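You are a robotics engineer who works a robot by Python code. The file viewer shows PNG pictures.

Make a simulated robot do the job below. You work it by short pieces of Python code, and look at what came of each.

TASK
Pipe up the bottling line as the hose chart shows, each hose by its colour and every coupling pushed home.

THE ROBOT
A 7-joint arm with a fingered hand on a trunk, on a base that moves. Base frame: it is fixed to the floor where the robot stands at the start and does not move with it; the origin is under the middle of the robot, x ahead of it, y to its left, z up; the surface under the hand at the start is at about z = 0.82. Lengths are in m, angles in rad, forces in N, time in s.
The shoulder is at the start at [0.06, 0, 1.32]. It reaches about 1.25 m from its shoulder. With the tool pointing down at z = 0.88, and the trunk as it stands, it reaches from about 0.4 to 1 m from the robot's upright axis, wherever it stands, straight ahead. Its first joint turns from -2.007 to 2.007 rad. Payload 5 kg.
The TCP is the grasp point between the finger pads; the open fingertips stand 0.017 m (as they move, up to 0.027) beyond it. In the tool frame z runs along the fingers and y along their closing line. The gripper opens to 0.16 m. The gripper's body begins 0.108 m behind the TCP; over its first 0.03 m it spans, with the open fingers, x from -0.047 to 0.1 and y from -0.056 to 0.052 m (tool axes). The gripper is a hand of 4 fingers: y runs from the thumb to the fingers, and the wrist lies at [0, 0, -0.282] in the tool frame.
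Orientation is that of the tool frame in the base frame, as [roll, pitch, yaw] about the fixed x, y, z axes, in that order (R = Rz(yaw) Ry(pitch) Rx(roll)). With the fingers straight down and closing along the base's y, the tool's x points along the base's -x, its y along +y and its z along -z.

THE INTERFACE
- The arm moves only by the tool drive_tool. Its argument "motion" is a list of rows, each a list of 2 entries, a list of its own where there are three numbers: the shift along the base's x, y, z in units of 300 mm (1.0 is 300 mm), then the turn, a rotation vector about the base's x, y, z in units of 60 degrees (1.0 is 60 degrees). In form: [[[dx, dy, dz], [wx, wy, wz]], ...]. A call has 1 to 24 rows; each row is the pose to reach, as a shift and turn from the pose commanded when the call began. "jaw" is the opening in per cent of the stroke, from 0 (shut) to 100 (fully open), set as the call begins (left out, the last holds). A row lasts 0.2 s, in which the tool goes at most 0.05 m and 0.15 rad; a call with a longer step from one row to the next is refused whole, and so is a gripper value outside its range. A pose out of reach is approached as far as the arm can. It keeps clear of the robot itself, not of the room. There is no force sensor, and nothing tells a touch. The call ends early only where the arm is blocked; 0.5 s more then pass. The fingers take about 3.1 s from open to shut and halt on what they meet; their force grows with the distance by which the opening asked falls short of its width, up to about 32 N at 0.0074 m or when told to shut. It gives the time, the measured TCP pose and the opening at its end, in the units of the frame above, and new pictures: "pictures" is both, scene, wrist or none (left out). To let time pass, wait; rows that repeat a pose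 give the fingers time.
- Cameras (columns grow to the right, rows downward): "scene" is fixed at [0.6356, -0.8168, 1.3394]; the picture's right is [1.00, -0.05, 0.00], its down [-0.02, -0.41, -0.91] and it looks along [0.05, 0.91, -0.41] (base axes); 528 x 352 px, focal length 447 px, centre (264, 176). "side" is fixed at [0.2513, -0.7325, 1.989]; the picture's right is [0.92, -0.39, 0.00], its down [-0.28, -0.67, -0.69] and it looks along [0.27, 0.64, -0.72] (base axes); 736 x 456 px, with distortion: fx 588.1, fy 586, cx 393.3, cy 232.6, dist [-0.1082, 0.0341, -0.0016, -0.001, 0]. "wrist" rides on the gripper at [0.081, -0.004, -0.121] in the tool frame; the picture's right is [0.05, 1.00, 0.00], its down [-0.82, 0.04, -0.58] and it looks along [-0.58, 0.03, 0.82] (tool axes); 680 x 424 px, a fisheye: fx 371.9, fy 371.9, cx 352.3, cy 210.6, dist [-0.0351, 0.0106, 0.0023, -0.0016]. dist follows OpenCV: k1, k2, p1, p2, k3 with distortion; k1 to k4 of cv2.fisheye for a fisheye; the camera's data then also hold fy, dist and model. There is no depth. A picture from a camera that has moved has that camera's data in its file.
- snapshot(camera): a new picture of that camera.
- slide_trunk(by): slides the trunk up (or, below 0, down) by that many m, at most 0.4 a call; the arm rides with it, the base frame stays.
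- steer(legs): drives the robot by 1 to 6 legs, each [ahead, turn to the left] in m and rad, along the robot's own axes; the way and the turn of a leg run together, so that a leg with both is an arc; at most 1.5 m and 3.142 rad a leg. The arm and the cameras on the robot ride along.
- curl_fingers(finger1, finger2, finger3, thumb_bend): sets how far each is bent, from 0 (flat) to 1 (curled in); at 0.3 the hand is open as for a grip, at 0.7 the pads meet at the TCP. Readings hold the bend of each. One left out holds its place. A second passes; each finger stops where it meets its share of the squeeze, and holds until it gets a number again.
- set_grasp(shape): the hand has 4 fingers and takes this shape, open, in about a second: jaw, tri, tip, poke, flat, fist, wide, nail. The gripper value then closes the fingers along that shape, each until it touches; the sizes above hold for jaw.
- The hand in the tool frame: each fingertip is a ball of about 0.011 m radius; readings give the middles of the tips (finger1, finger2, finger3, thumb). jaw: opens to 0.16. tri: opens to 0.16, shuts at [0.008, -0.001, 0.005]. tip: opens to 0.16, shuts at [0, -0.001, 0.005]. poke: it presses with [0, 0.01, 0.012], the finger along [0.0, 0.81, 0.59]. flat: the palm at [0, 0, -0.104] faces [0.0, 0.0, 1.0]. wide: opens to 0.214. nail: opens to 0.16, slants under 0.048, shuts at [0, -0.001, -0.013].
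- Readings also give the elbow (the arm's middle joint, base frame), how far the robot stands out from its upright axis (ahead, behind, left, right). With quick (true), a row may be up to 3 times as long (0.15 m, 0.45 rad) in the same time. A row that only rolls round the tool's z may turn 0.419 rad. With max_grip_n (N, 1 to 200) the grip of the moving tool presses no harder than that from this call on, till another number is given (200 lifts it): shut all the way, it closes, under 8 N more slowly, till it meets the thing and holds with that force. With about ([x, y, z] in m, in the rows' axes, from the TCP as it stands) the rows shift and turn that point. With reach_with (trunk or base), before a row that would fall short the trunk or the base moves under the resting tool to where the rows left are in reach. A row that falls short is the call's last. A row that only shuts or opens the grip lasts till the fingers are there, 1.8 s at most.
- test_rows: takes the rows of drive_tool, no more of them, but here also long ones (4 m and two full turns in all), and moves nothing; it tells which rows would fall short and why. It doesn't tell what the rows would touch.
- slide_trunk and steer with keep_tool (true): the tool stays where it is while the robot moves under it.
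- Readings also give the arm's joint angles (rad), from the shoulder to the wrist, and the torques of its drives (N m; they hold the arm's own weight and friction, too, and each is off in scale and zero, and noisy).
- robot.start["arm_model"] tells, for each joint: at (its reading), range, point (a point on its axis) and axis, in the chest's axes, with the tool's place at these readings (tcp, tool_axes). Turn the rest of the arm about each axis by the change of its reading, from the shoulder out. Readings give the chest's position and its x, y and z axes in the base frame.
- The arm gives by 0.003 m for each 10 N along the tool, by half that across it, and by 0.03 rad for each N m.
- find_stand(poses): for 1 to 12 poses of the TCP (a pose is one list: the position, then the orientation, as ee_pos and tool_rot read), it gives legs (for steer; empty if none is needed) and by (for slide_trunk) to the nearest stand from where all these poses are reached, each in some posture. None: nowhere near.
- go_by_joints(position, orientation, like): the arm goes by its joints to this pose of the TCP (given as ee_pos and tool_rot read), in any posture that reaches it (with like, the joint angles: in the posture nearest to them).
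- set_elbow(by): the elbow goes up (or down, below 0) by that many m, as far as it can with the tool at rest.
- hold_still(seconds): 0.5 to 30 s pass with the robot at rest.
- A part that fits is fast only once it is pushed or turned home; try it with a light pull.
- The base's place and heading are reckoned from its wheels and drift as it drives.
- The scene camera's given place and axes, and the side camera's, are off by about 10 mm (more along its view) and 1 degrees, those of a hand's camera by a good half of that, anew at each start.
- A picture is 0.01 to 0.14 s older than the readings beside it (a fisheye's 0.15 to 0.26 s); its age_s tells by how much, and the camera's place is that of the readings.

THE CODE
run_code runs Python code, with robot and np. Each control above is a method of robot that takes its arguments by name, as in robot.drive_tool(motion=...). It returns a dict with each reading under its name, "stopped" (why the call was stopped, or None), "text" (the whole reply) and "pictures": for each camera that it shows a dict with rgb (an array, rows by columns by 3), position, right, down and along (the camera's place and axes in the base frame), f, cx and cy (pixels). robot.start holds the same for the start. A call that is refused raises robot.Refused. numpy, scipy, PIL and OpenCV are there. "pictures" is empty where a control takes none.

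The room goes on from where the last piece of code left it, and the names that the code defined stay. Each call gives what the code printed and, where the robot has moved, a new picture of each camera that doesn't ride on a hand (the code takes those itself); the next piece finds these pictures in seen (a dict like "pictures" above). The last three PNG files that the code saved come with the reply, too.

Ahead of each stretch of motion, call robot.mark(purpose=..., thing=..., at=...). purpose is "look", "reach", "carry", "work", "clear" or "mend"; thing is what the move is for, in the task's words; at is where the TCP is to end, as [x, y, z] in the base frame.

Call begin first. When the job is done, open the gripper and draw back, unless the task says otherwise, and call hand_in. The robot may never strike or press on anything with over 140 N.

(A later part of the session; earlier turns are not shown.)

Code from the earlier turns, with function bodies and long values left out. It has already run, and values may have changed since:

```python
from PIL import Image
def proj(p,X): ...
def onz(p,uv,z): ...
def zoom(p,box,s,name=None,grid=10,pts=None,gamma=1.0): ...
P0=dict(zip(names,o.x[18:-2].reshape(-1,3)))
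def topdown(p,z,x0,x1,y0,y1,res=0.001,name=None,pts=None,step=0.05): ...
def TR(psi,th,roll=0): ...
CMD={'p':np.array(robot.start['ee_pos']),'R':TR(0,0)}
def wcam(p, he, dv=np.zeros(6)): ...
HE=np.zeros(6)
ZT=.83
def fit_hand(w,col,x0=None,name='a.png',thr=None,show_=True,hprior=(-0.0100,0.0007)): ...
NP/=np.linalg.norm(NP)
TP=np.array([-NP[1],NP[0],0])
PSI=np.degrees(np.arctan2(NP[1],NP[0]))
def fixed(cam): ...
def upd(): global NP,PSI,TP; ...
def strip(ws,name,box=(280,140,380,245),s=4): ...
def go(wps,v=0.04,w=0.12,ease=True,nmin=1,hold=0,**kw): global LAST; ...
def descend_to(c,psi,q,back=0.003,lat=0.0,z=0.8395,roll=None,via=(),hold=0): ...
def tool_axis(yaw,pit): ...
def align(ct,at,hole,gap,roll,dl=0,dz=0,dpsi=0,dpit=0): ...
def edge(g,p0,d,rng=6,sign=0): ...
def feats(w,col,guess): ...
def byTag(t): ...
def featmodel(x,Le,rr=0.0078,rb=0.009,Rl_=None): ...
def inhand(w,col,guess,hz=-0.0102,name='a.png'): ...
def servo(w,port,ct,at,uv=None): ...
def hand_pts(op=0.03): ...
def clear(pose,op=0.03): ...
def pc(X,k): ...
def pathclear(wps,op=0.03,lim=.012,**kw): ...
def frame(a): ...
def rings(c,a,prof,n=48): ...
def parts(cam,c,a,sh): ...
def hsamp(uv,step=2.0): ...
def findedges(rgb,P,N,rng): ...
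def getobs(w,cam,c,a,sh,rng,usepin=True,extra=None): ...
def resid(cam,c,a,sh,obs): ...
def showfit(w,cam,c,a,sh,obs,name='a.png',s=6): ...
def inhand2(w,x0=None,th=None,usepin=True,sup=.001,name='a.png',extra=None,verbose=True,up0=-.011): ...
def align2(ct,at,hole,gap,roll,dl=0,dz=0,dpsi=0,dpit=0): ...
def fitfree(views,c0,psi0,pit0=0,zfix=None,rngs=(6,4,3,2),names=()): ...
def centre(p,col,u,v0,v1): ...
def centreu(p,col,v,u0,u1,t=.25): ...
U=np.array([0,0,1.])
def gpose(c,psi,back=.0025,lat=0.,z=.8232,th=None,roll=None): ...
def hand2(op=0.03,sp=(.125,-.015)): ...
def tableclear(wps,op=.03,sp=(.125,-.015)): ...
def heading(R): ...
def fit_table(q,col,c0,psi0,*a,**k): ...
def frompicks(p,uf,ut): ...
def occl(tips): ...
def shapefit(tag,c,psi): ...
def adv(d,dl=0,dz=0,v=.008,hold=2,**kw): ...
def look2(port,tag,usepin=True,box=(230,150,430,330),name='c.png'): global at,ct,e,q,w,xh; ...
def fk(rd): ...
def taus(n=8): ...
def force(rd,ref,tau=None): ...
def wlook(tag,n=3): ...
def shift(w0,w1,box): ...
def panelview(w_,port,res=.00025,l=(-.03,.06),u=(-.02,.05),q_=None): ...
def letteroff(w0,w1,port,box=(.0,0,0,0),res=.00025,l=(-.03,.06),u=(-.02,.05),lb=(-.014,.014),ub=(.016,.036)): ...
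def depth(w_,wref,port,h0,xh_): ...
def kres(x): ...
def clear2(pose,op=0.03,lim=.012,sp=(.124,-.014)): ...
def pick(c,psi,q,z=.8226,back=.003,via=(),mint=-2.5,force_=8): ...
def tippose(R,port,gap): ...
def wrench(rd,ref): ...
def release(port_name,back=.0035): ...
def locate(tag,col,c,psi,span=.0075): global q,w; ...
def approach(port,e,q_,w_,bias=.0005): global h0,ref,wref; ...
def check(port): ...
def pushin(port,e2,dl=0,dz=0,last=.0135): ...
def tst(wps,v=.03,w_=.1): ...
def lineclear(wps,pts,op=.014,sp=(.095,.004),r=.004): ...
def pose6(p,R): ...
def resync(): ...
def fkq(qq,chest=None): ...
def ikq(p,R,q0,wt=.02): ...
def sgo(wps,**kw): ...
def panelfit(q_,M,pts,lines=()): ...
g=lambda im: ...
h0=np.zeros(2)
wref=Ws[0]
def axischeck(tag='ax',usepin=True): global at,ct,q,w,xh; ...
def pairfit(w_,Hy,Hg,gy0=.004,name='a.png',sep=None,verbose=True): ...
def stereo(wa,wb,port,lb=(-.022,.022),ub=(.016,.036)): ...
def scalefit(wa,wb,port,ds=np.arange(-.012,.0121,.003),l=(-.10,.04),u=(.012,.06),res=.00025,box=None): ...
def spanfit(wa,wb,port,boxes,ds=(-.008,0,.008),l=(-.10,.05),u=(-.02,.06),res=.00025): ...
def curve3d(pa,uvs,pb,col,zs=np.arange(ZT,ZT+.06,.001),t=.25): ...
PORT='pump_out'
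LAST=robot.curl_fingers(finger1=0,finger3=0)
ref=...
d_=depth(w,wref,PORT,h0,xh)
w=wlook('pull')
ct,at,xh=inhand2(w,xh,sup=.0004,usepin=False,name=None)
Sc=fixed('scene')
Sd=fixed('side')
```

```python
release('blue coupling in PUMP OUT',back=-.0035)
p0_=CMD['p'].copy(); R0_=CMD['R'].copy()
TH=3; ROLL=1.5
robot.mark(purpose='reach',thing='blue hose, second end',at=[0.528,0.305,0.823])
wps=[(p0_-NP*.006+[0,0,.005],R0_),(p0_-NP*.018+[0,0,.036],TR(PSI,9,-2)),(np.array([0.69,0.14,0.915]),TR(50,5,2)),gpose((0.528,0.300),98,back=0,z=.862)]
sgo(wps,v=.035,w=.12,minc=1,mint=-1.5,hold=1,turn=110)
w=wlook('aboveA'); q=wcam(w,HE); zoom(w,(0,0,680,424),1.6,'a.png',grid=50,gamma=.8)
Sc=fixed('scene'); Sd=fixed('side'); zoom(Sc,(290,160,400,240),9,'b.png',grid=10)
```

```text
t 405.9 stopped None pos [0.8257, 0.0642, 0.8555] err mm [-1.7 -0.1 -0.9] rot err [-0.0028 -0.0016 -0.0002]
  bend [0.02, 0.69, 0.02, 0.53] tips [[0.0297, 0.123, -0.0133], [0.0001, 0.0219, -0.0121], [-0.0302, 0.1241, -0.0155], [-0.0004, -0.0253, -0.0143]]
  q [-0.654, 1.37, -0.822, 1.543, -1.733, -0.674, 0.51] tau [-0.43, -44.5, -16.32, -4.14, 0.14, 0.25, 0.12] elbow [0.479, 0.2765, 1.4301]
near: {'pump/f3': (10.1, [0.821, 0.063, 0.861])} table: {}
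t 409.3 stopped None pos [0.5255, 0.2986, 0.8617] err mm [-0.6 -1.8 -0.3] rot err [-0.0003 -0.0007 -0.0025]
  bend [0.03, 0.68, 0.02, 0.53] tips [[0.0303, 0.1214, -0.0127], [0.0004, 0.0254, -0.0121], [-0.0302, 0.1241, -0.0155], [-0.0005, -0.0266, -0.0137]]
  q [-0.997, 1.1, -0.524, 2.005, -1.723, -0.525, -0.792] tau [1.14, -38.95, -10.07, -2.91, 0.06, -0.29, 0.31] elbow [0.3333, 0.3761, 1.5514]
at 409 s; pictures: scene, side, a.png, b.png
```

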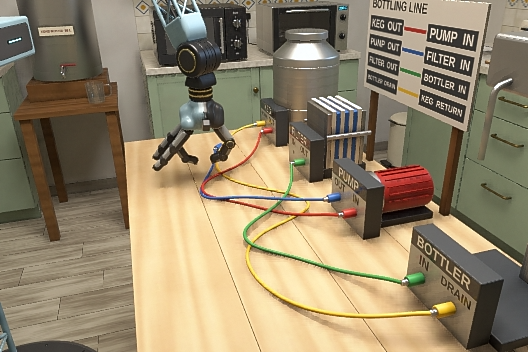

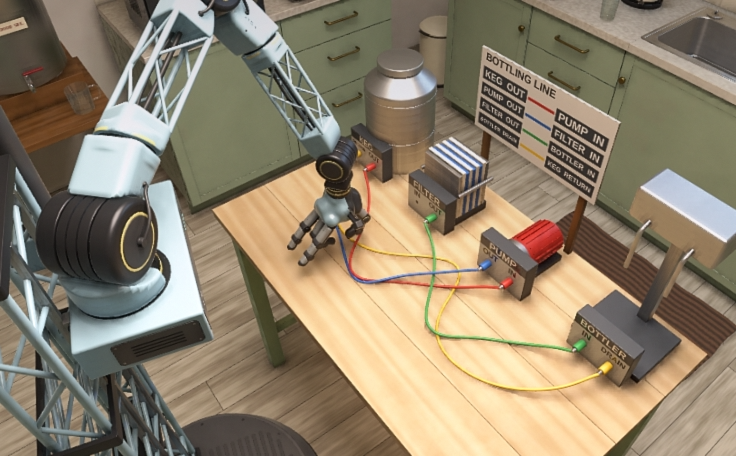

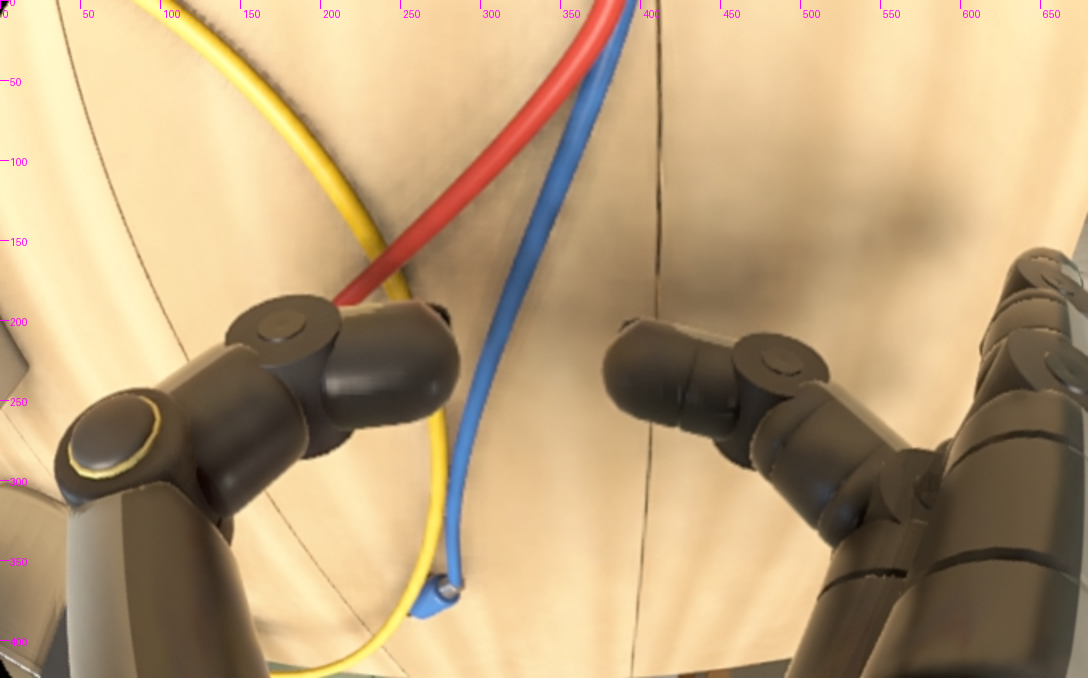

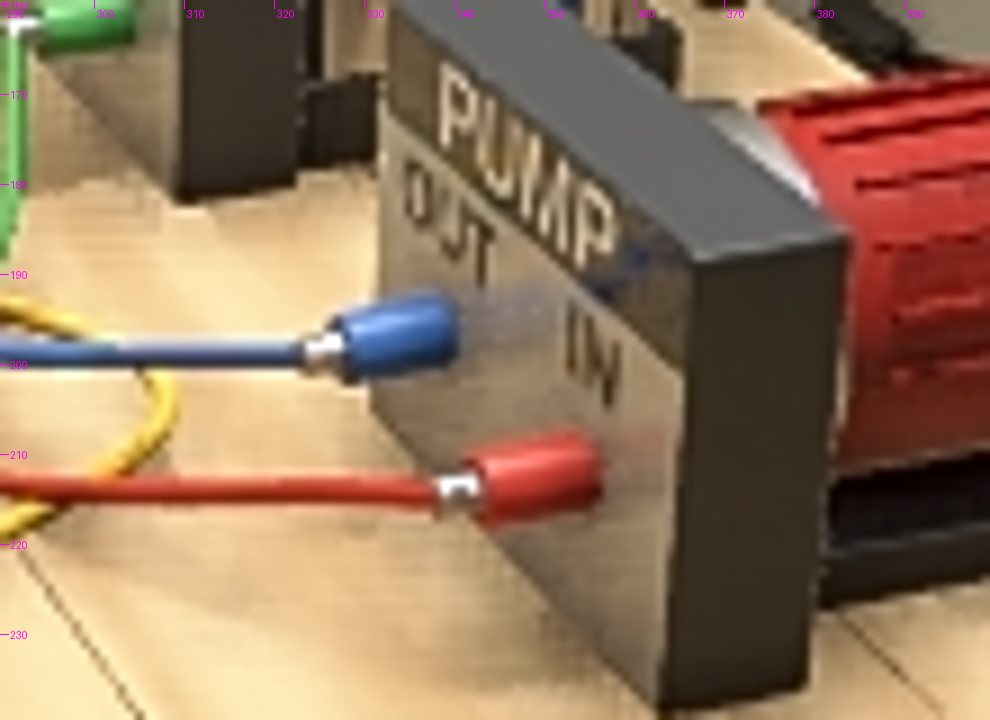

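```python
Bl=np.array([onz(q,centreu(w,'blue',v,270,400,t=.1),ZT+.0033) for v in (60,90,120,150,180,210,240,270,300,330,355)]); print('blue\n',np.round(Bl[:,:2],4))
Yl=np.array([onz(q,np.array(uv,float),ZT+.0033) for uv in [(100,7),(150,45),(190,90),(220,132),(236,158),(248,180),(272,258),(274,290),(270,330)]]); print('yellow\n',np.round(Yl[:,:2],4))
ruv=[centreu(w,'red',v,200,400) for v in (10,40,70,100,130,160,182)]
for h in (.0035,.010,.015): print('red',h,[np.round(onz(q,uv,ZT+h)[:2],3).tolist() for uv in ruv])
print(np.round(curve3d(q,ruv,Sc,'red',zs=np.arange(ZT,ZT+.03,.001)),3))
cA,pA,L_=frompicks(q,(281,366),(252,388)); print(cA,pA,L_)
topdown(q,ZT+.004,0.44,0.64,0.2,0.42,0.0002,'b.png',step=.02); zoom(w,(220,330,320,410),10,'c.png',grid=10,gamma=.8)
```

```text
blue
 [[0.52   0.2534]
 [0.5218 0.267 ]
 [0.5241 0.2814]
 [0.5266 0.2968]
 [0.5294 0.3137]
 [0.532  0.3324]
 [0.5351 0.3539]
 [0.538  0.3788]
 [0.5398 0.4087]
 [0.5399 0.4455]
 [0.5373 0.4836]]
yellow
 [[0.6404 0.239 ]
 [0.6132 0.257 ]
 [0.5933 0.2768]
 [0.5786 0.2959]
 [0.5706 0.3085]
 [0.5644 0.3199]
 [0.5498 0.3711]
 [0.5474 0.4   ]
 [0.5487 0.4479]]
red 0.0035 [[0.521, 0.232], [0.526, 0.246], [0.532, 0.26], [0.541, 0.275], [0.552, 0.291], [0.565, 0.309], [0.577, 0.323]]
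red 0.01 [[0.522, 0.232], [0.526, 0.245], [0.532, 0.258], [0.541, 0.272], [0.551, 0.288], [0.564, 0.304], [0.575, 0.318]]
red 0.015 [[0.522, 0.231], [0.526, 0.244], [0.533, 0.257], [0.541, 0.27], [0.551, 0.285], [0.563, 0.301], [0.574, 0.315]]
[[0.521 0.233 0.82 ]
 [0.526 0.246 0.825]
 [0.532 0.259 0.826]
 [0.541 0.274 0.826]
 [0.552 0.29  0.826]
 [0.565 0.309 0.823]
 [0.578 0.324 0.822]]
[0.5495 0.5182 0.8294] 65.99546715471466 0.06293234990996478
at 409 s; pictures: b.png, c.png
```

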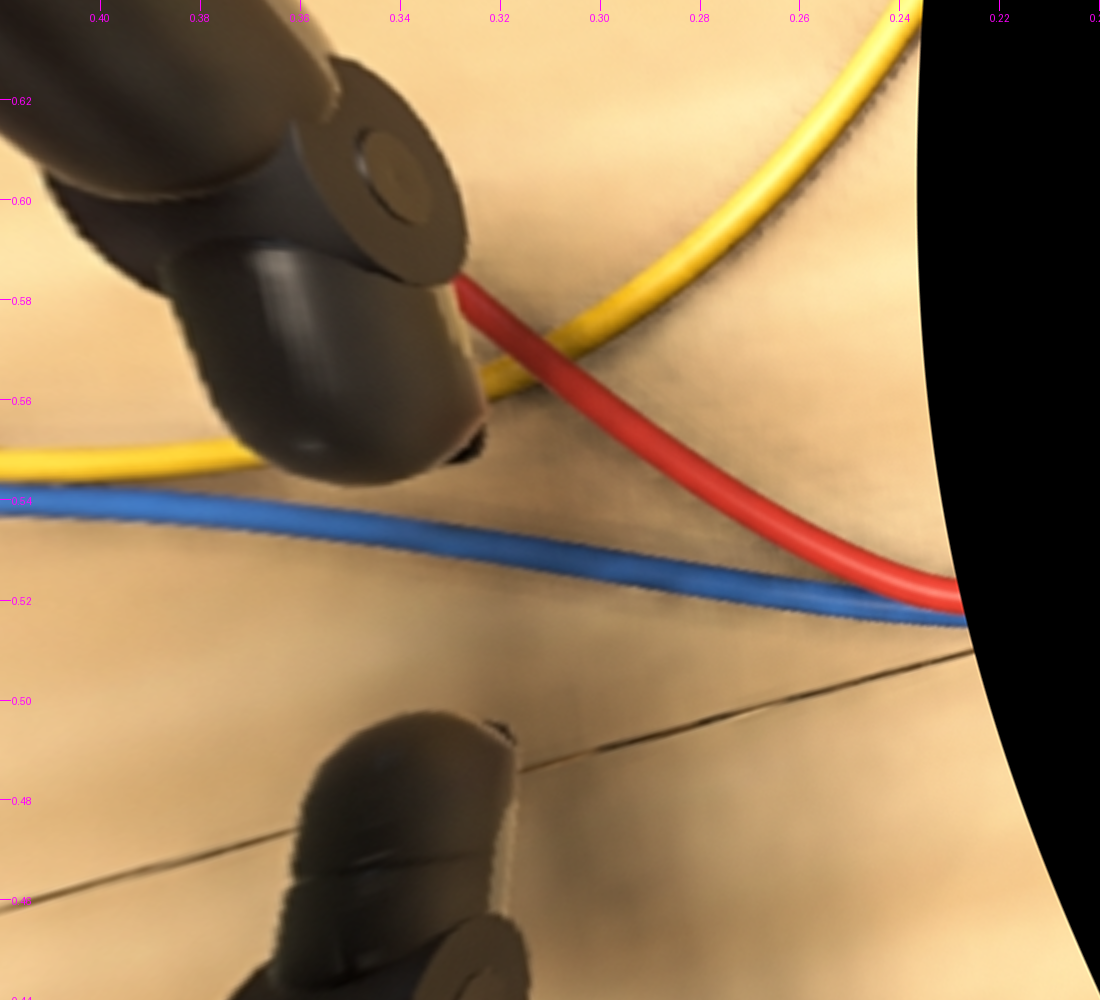

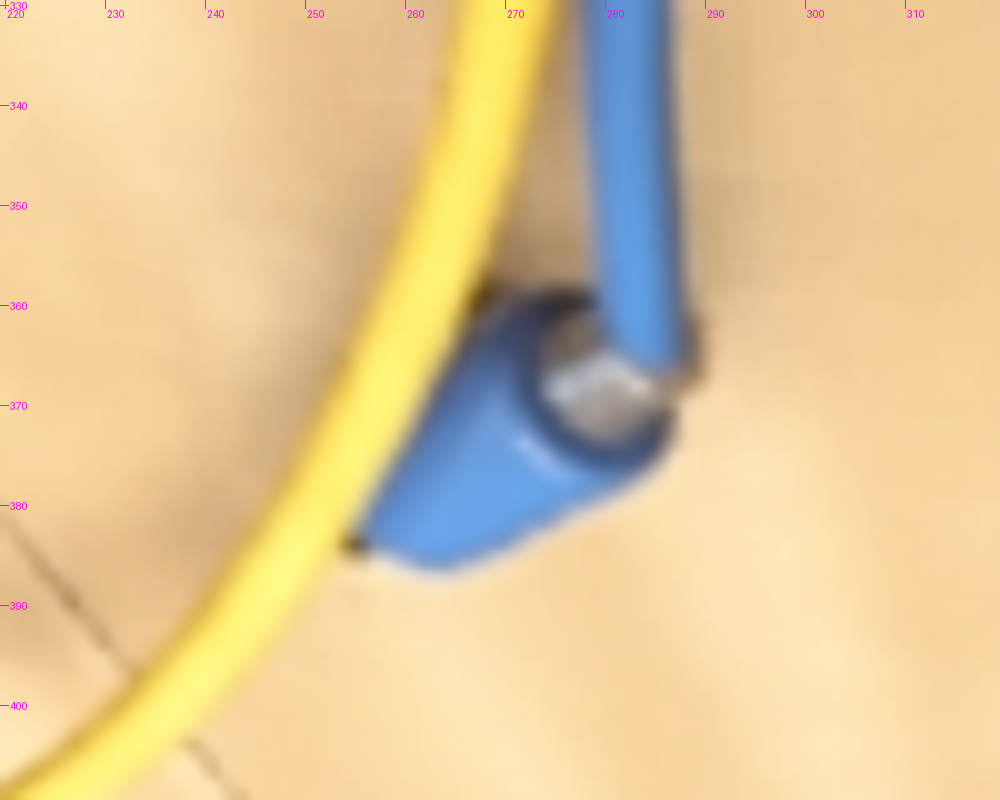

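```python
Rl=np.array([[0.521,0.232,.829],[0.526,0.245,.828],[0.532,0.259,.827],[0.541,0.273,.827],[0.551,0.289,.828],[0.568,0.310,.830],[0.59,0.338,.833]])
def thumbpose(cx,psi,op,z,th=3,roll=1.5):
    R=TR(psi,th,roll); off=R@np.array([0,-op/2-.0125,-.0138]); return np.array([cx[0]-off[0],cx[1]-off[1],z]),R
def nails(pose,op):
    return np.array([pose[0]+pose[1]@np.array([sx*.007,y,0]) for y in (-op/2-.0005,op/2-.001) for sx in (-1,1)])
def dline(P,L):
    Q=np.concatenate([np.linspace(a,b,30) for a,b in zip(L,L[1:])]); return np.round(np.linalg.norm(P[:,None,:2]-Q[None,:,:2],axis=2).min(1)*1e3-3.2,1)
sv=dict(CMD)
for psi_,op_,cx in [(115,.034,(0.547,0.311)),(122,.037,(0.5475,0.312)),(130,.04,(0.548,0.312)),(138,.043,(0.548,0.312))]:
    ps=thumbpose(cx,psi_,op_,.8228); CMD['p'],CMD['R']=ps[0]+[0,0,.001],ps[1]
    print(psi_,'blue',lineclear([ps],Bl,op=op_-.002,sp=(.125,-.015),r=.0032),'yel',lineclear([ps],Yl,op=op_-.002,r=.0032),'red',lineclear([ps],Rl,op=op_-.002,r=.0032),'nails',dline(nails(ps,op_),Bl),dline(nails(ps,op_),Rl))
CMD.update(sv)
```

```text
115 blue {'f2': 16, 'thumb': 5} yel {'thumb': 1} red {'thumb': -3} nails [ 0.1  8.  21.1 13.3] [26.1 13.5 43.3 31.5]
122 blue {'f2': 14, 'thumb': 5} yel {'thumb': 0} red {'f2': 27, 'thumb': -2} nails [ 0.6  9.8 20.4 11.2] [25.3 12.1 40.2 27.6]
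130 blue {'f2': 11, 'thumb': 6} yel {'thumb': 0} red {'f2': 21, 'thumb': -1} nails [ 1.6 12.2 17.8  7.2] [23.5  9.8 34.8 21.4]
138 blue {'f2': 6, 'thumb': 6} yel {'thumb': 1} red {'f2': 14, 'thumb': 1, 'f1': 26} nails [ 2.3 14.1 14.3  2.6] [22.   8.  28.4 14.7]
at 409 s; pictures: none, as the robot has not moved
```

```python
e_=q['tcp']-CMD['p']; e_[2]=0; print(e_)
cx=(0.5487,0.3115)
p1,R1_=thumbpose(cx,130,.04,.846); p2,R2_=thumbpose(cx,130,.04,.8236)
sgo([(p1-e_*.5,R1_),(p2-e_*.5,R2_)],v=0.012,w=.12,hold=1,mint=-2.5,op=.04,jaw=24)
w=wlook('cageA'); q=wcam(w,HE); zoom(w,(0,0,680,424),1.6,'a.png',grid=50,gamma=.8); zoom(w,(180,120,420,320),5,'b.png',grid=20,gamma=.7)
```

```text
[-0.001  -0.0012  0.    ]
near: {} table: {'f2': 3.0, 'thumb': 1.1}
t 411.3 stopped None pos [0.5236, 0.2928, 0.8227] err mm [ 0.   1.3 -0.9] rot err [-0.0004  0.0015 -0.0019]
  bend [0.03, 0.65, 0.02, 0.5] tips [[0.0303, 0.1214, -0.0127], [-0.0001, 0.0302, -0.0114], [-0.0302, 0.1241, -0.0155], [-0.0002, -0.0316, -0.0138]]
  q [-0.939, 1.157, -0.457, 1.955, -1.765, -0.48, -1.323] tau [-0.33, -40.54, -9.11, -3.34, 0.05, -0.05, 0.26] elbow [0.3589, 0.3689, 1.5218]
at 411 s; pictures: scene, side, a.png, b.png
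```

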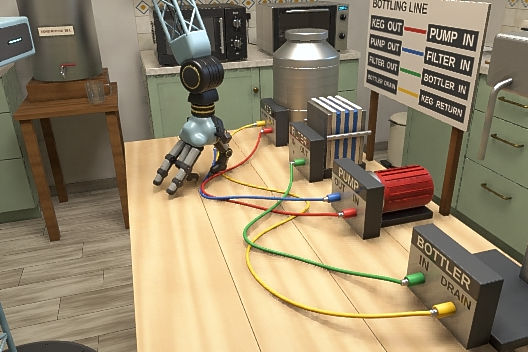

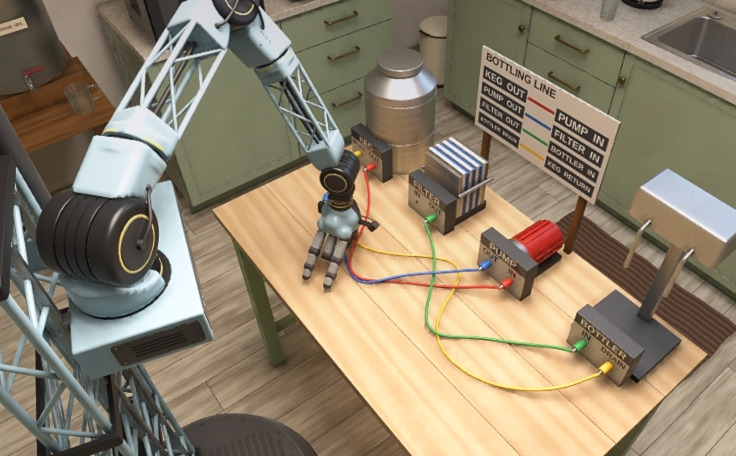

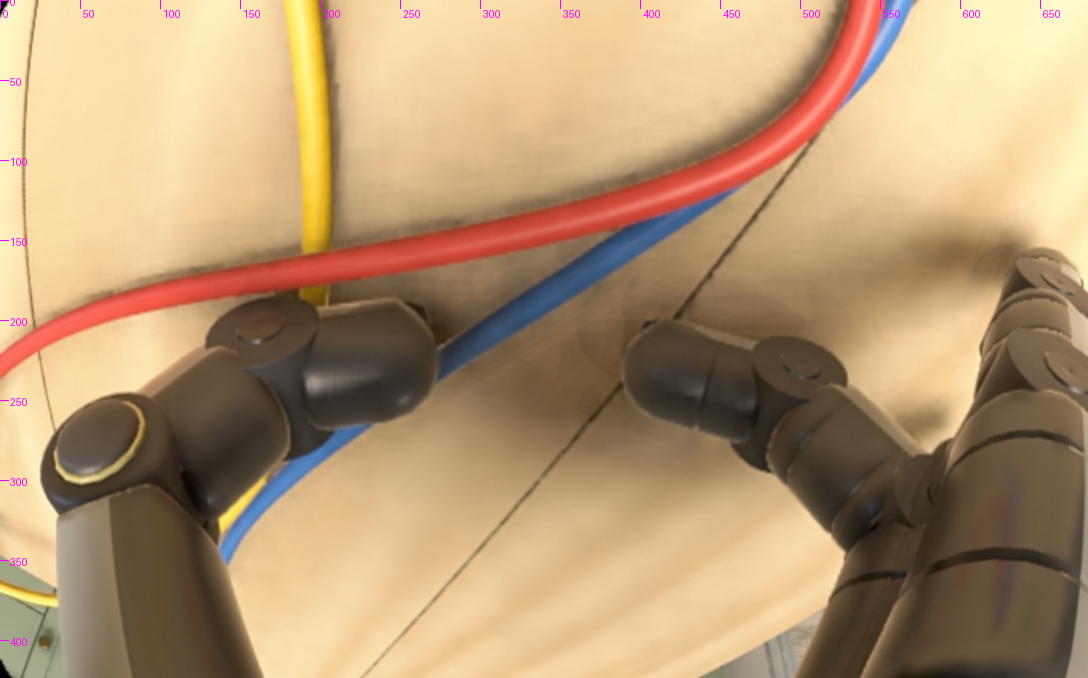

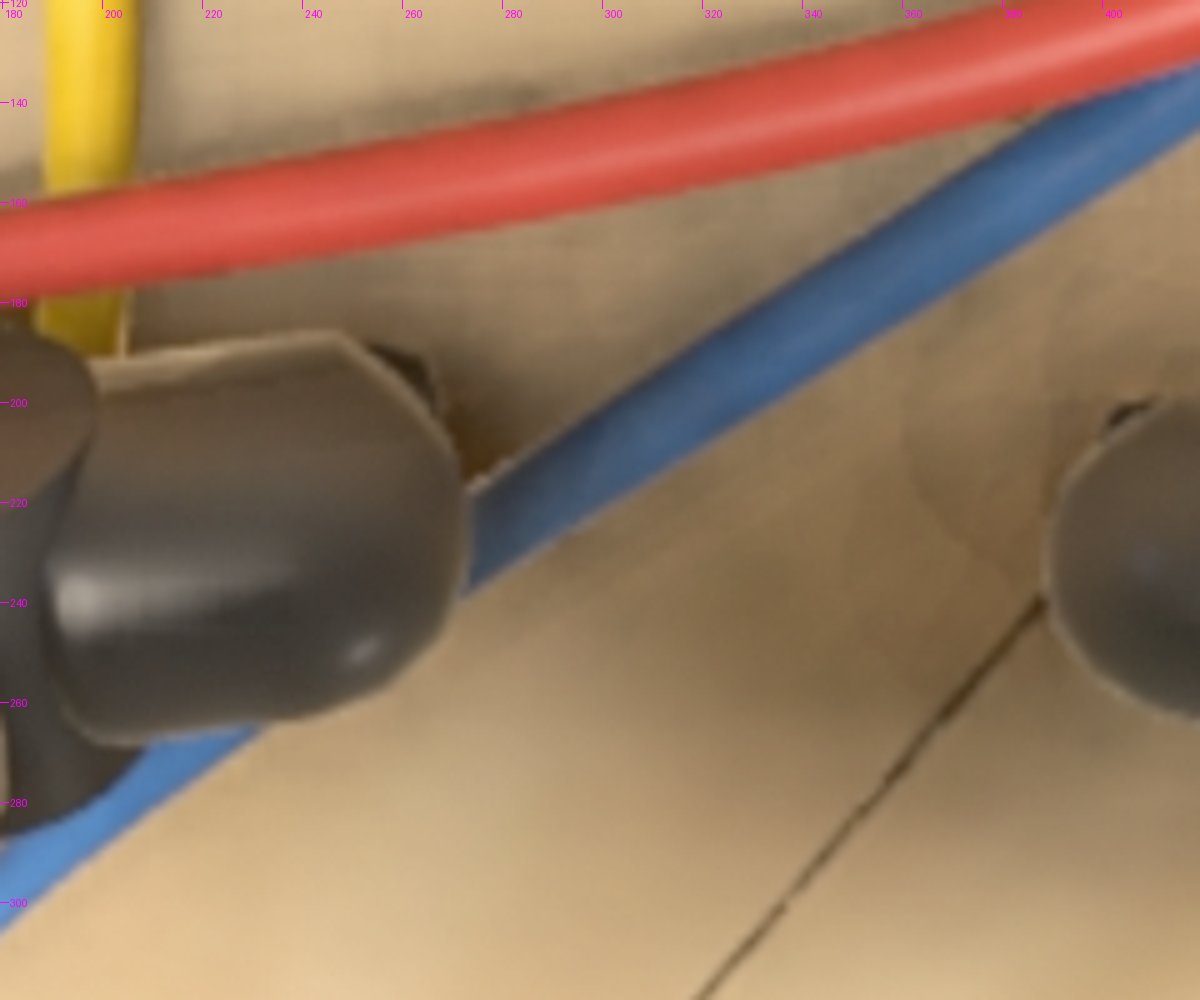

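```python
robot.mark(purpose='work',thing='draw the blue hose end clear of the yellow hose',at=[0.46,0.39,0.823])
wps=[(np.array([0.500,0.298,.8232]),TR(122,3,1.5)),(np.array([0.468,0.325,.8230]),TR(102,4,1.8)),(np.array([0.456,0.375,.8230]),TR(92,6,2))]
sgo(wps,v=0.012,w=.08,hold=1,mint=-2.5,op=.03,jaw=16)
w=wlook('cageA2'); q=wcam(w,HE); zoom(w,(0,0,680,424),1.6,'a.png',grid=50,gamma=.8)
Sc=fixed('scene'); Sd=fixed('side'); zoom(Sc,(130,110,280,220),7,'b.png',grid=10); topdown(Sd,ZT+.006,0.3,0.8,0.1,0.7,0.0005,'c.png')
```

```text
near: {} table: {'f2': 2.4, 'thumb': 0.4, 'f1': 5.8}
t 414.0 stopped None pos [0.4542, 0.3738, 0.8237] err mm [-1.8 -1.2  0.7] rot err [-0.0017  0.0024  0.0038]
  bend [0.02, 0.69, 0.01, 0.54] tips [[0.03, 0.1244, -0.0148], [0.0002, 0.0219, -0.0124], [-0.0301, 0.125, -0.016], [0.0002, -0.025, -0.0137]]
  q [-1.011, 1.112, -0.335, 2.011, -1.545, -0.396, -0.766] tau [-0.38, -38.23, -5.27, -3.52, 0.03, -0.59, 0.29] elbow [0.3246, 0.3863, 1.5409]
at 414 s; pictures: scene, side, a.png, b.png, c.png
```

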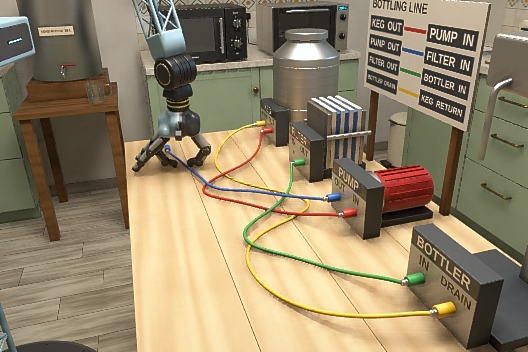

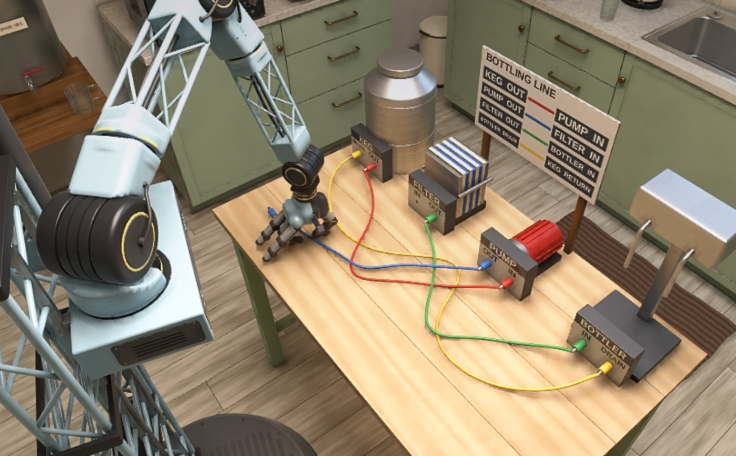

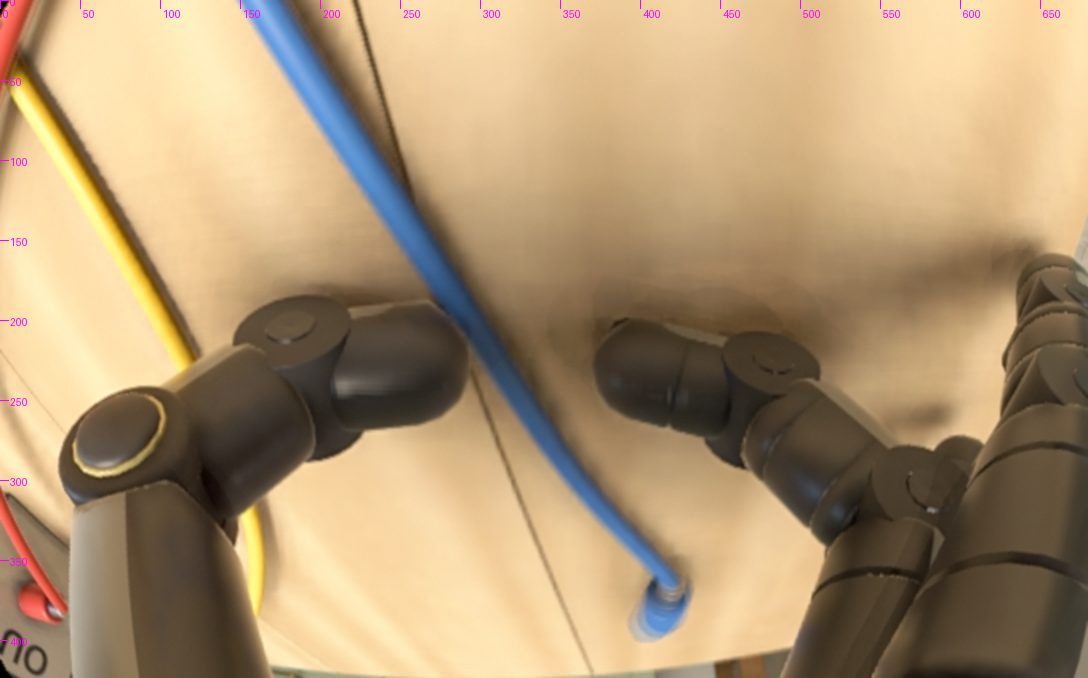

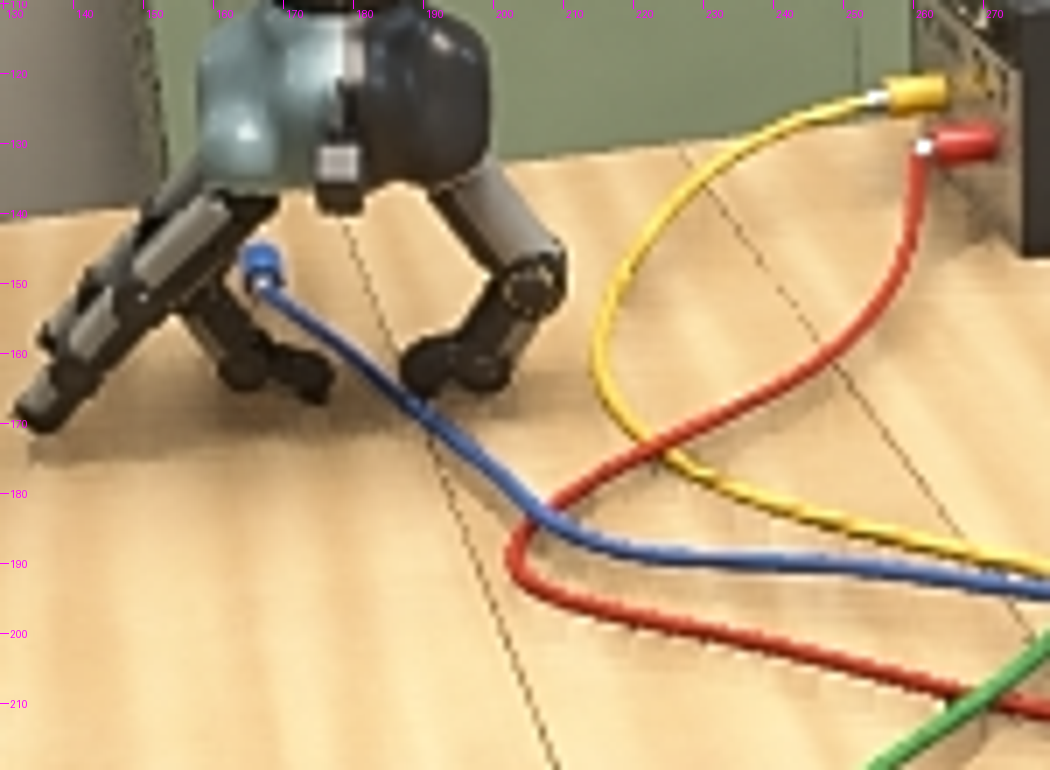

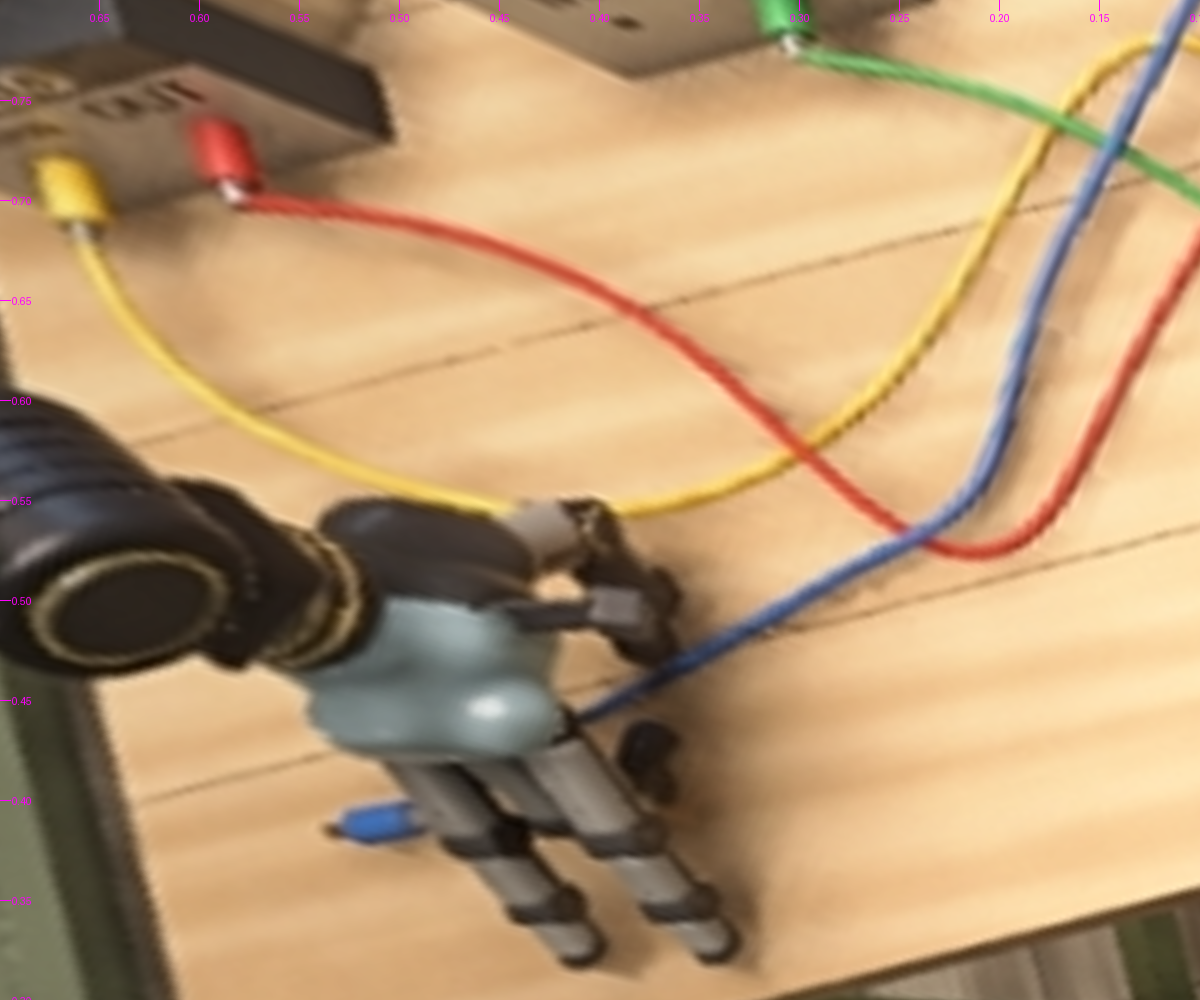

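```python
w=wlook('cageA3'); q=wcam(w,HE)
Bl=np.array([onz(q,centreu(w,'blue',v,280,440,t=.1),ZT+h) for v,h in ((230,.0035),(260,.0035),(290,.004),(320,.005),(345,.007))]); print(np.round(Bl,4))
zoom(w,(370,330,460,410),10,'b.png',grid=10,gamma=.8)
cA,pA,L_=frompicks(Sd,proj(Sd,np.array([0.391,0.489,ZT+.009]))[0],proj(Sd,np.array([0.385,0.537,ZT+.009]))[0])
xA=fitfree([(w,q)],onz(q,np.array([413.,382]),ZT+.009),97,zfix=ZT+.009,rngs=(8,6,4,3,2),names=['a.png']); print(xA)
```

```text
[[0.4614 0.3848 0.8239]
 [0.453  0.4016 0.8239]
 [0.4422 0.4213 0.8244]
 [0.4269 0.4454 0.8254]
 [0.4094 0.4695 0.8274]]
[ 0.3903  0.5132  0.8294 99.822   0.054 ]
at 414 s; pictures: b.png, a.png
```

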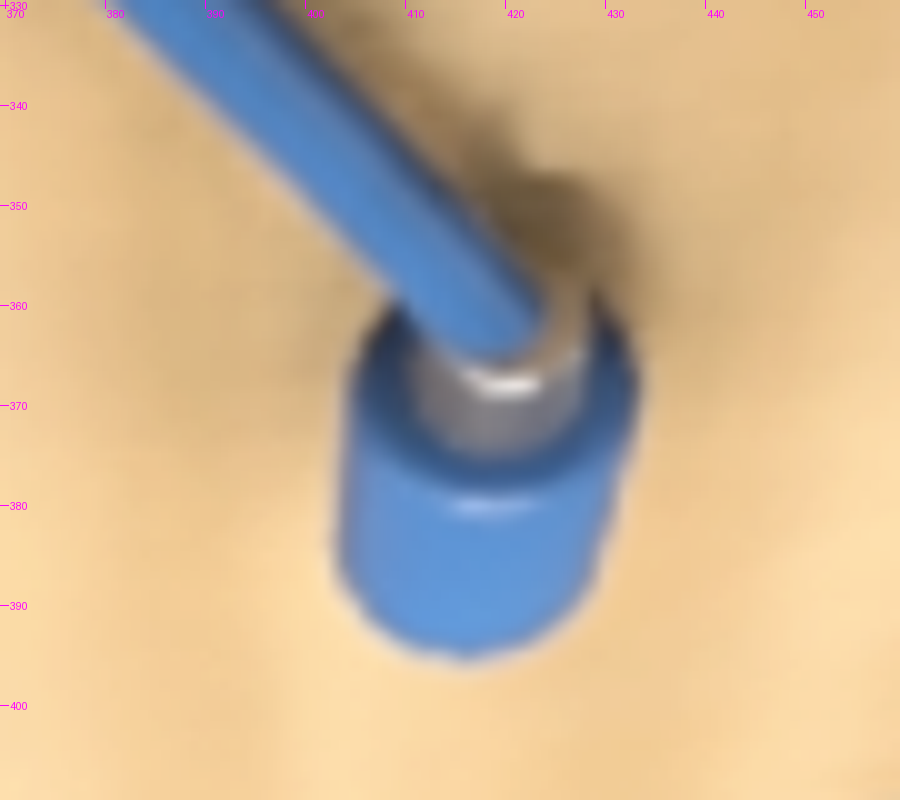

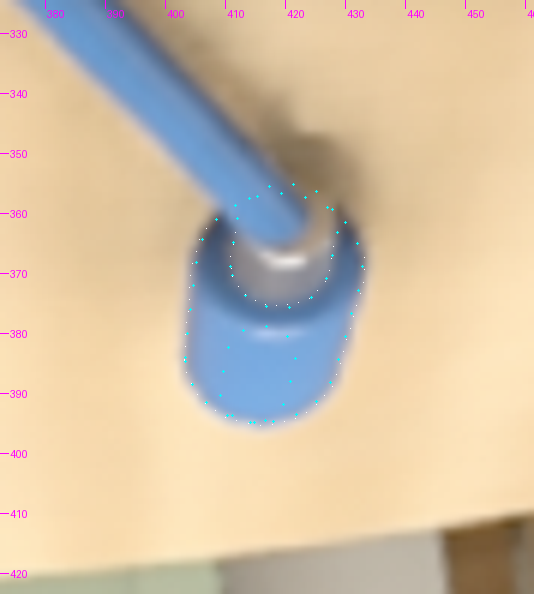

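```python
import inspect
w=wlook('bA1'); Image.fromarray(w['rgb']).resize((1360,848),Image.BICUBIC).save('a.png')
sd=fixed('side'); Image.fromarray(sd['rgb']).resize((1472,912),Image.BICUBIC).save('b.png')
```

```text
at 414 s; pictures: a.png, b.png
```

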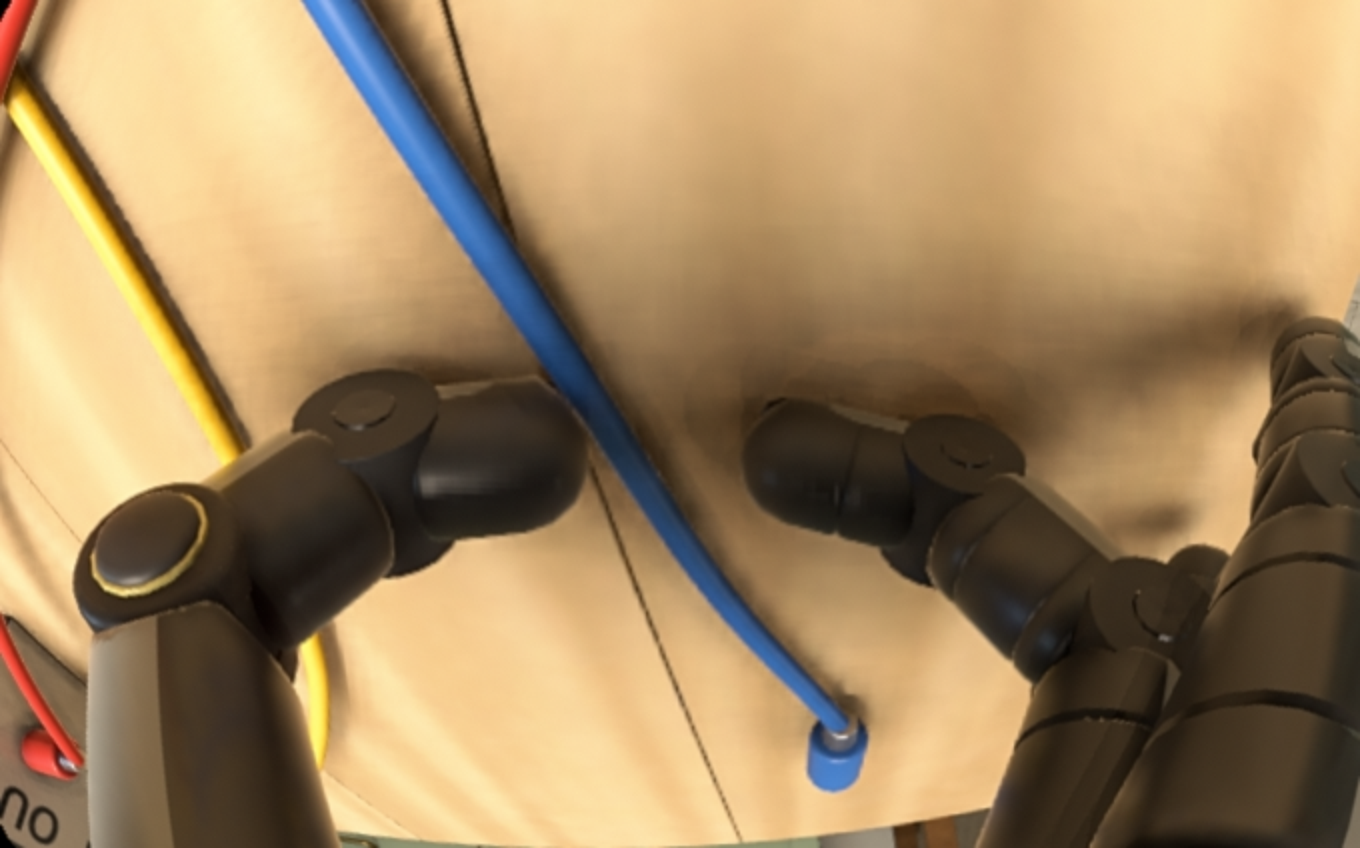

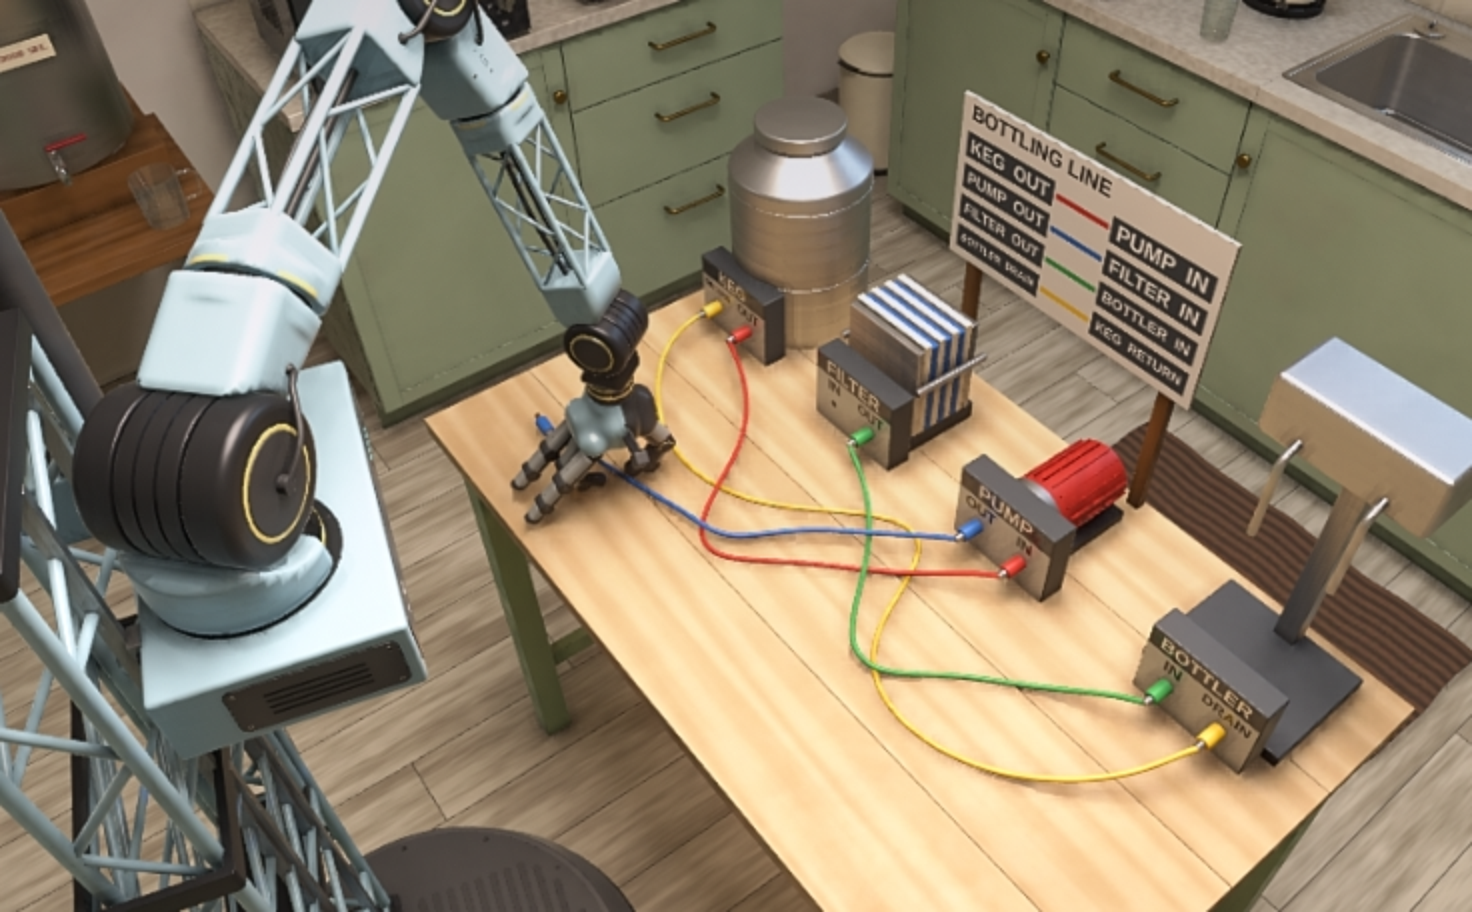

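```python
TH=10; ROLL=2.3
wps=[(np.array([0.436,0.417,0.8229]),TR(101,8,2.2)),(np.array([0.4055,0.4675,0.8229]),TR(106,10,2.3))]
print(tst(wps)); print(tableclear(wps,op=.026))
pg,Rg=gpose(xA[:3],xA[3],back=.0055,z=.8226); print(pg, xA)
```

```text
every row is in reach
{'f2': 2.3, 'thumb': 0.0, 'f1': 4.1}
[0.3888 0.5097 0.8226] [ 0.3903  0.5132  0.8294 99.822   0.054 ]
at 414 s; pictures: scene, side
```

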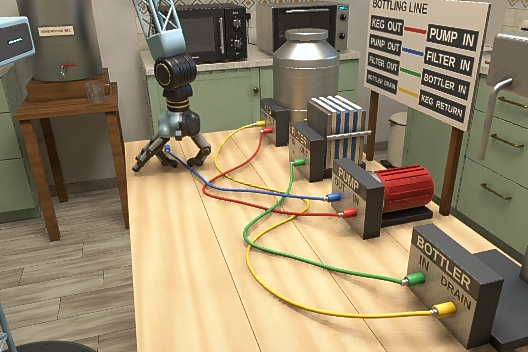

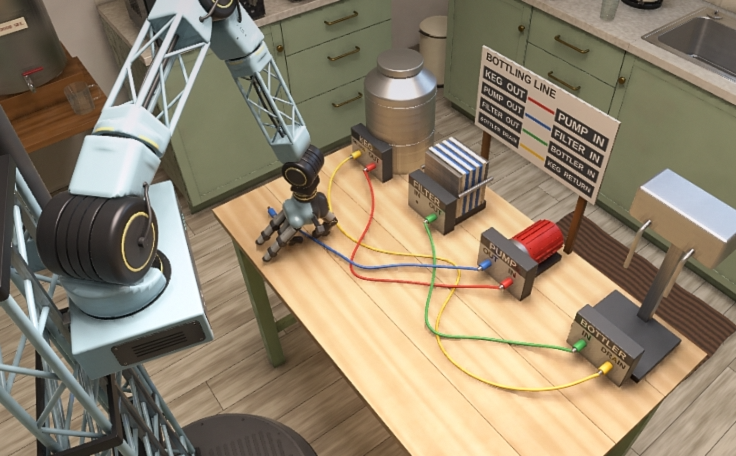

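```python
robot.mark(purpose='reach',thing='blue hose coupling',at=[0.389,0.510,0.823])
sgo(wps,op=.026,v=.02)
w=wlook('bA2'); q=wcam(w,HE); Image.fromarray(w['rgb']).resize((1360,848),Image.BICUBIC).save('a.png')
print(proj(q,xA[:3]))
```

```text
near: {} table: {'f2': 2.3, 'thumb': 0.0, 'f1': 4.1}
t 416.2 stopped None pos [0.4032, 0.4674, 0.8244] err mm [-2.3 -0.1  1.5] rot err [0.0019 0.0065 0.0016]
  bend [0.02, 0.69, 0.01, 0.54] tips [[0.03, 0.1244, -0.0148], [0.0002, 0.0219, -0.0124], [-0.0301, 0.125, -0.016], [0.0007, -0.0259, -0.0143]]
  q [-1.098, 1.117, -0.274, 1.939, -1.606, -0.41, -0.808] tau [-0.31, -41.84, -5.17, -3.85, 0.15, -0.57, 0.21] elbow [0.2862, 0.413, 1.5389]
[[330.75   291.8263]]
at 416 s; pictures: scene, side, a.png
```

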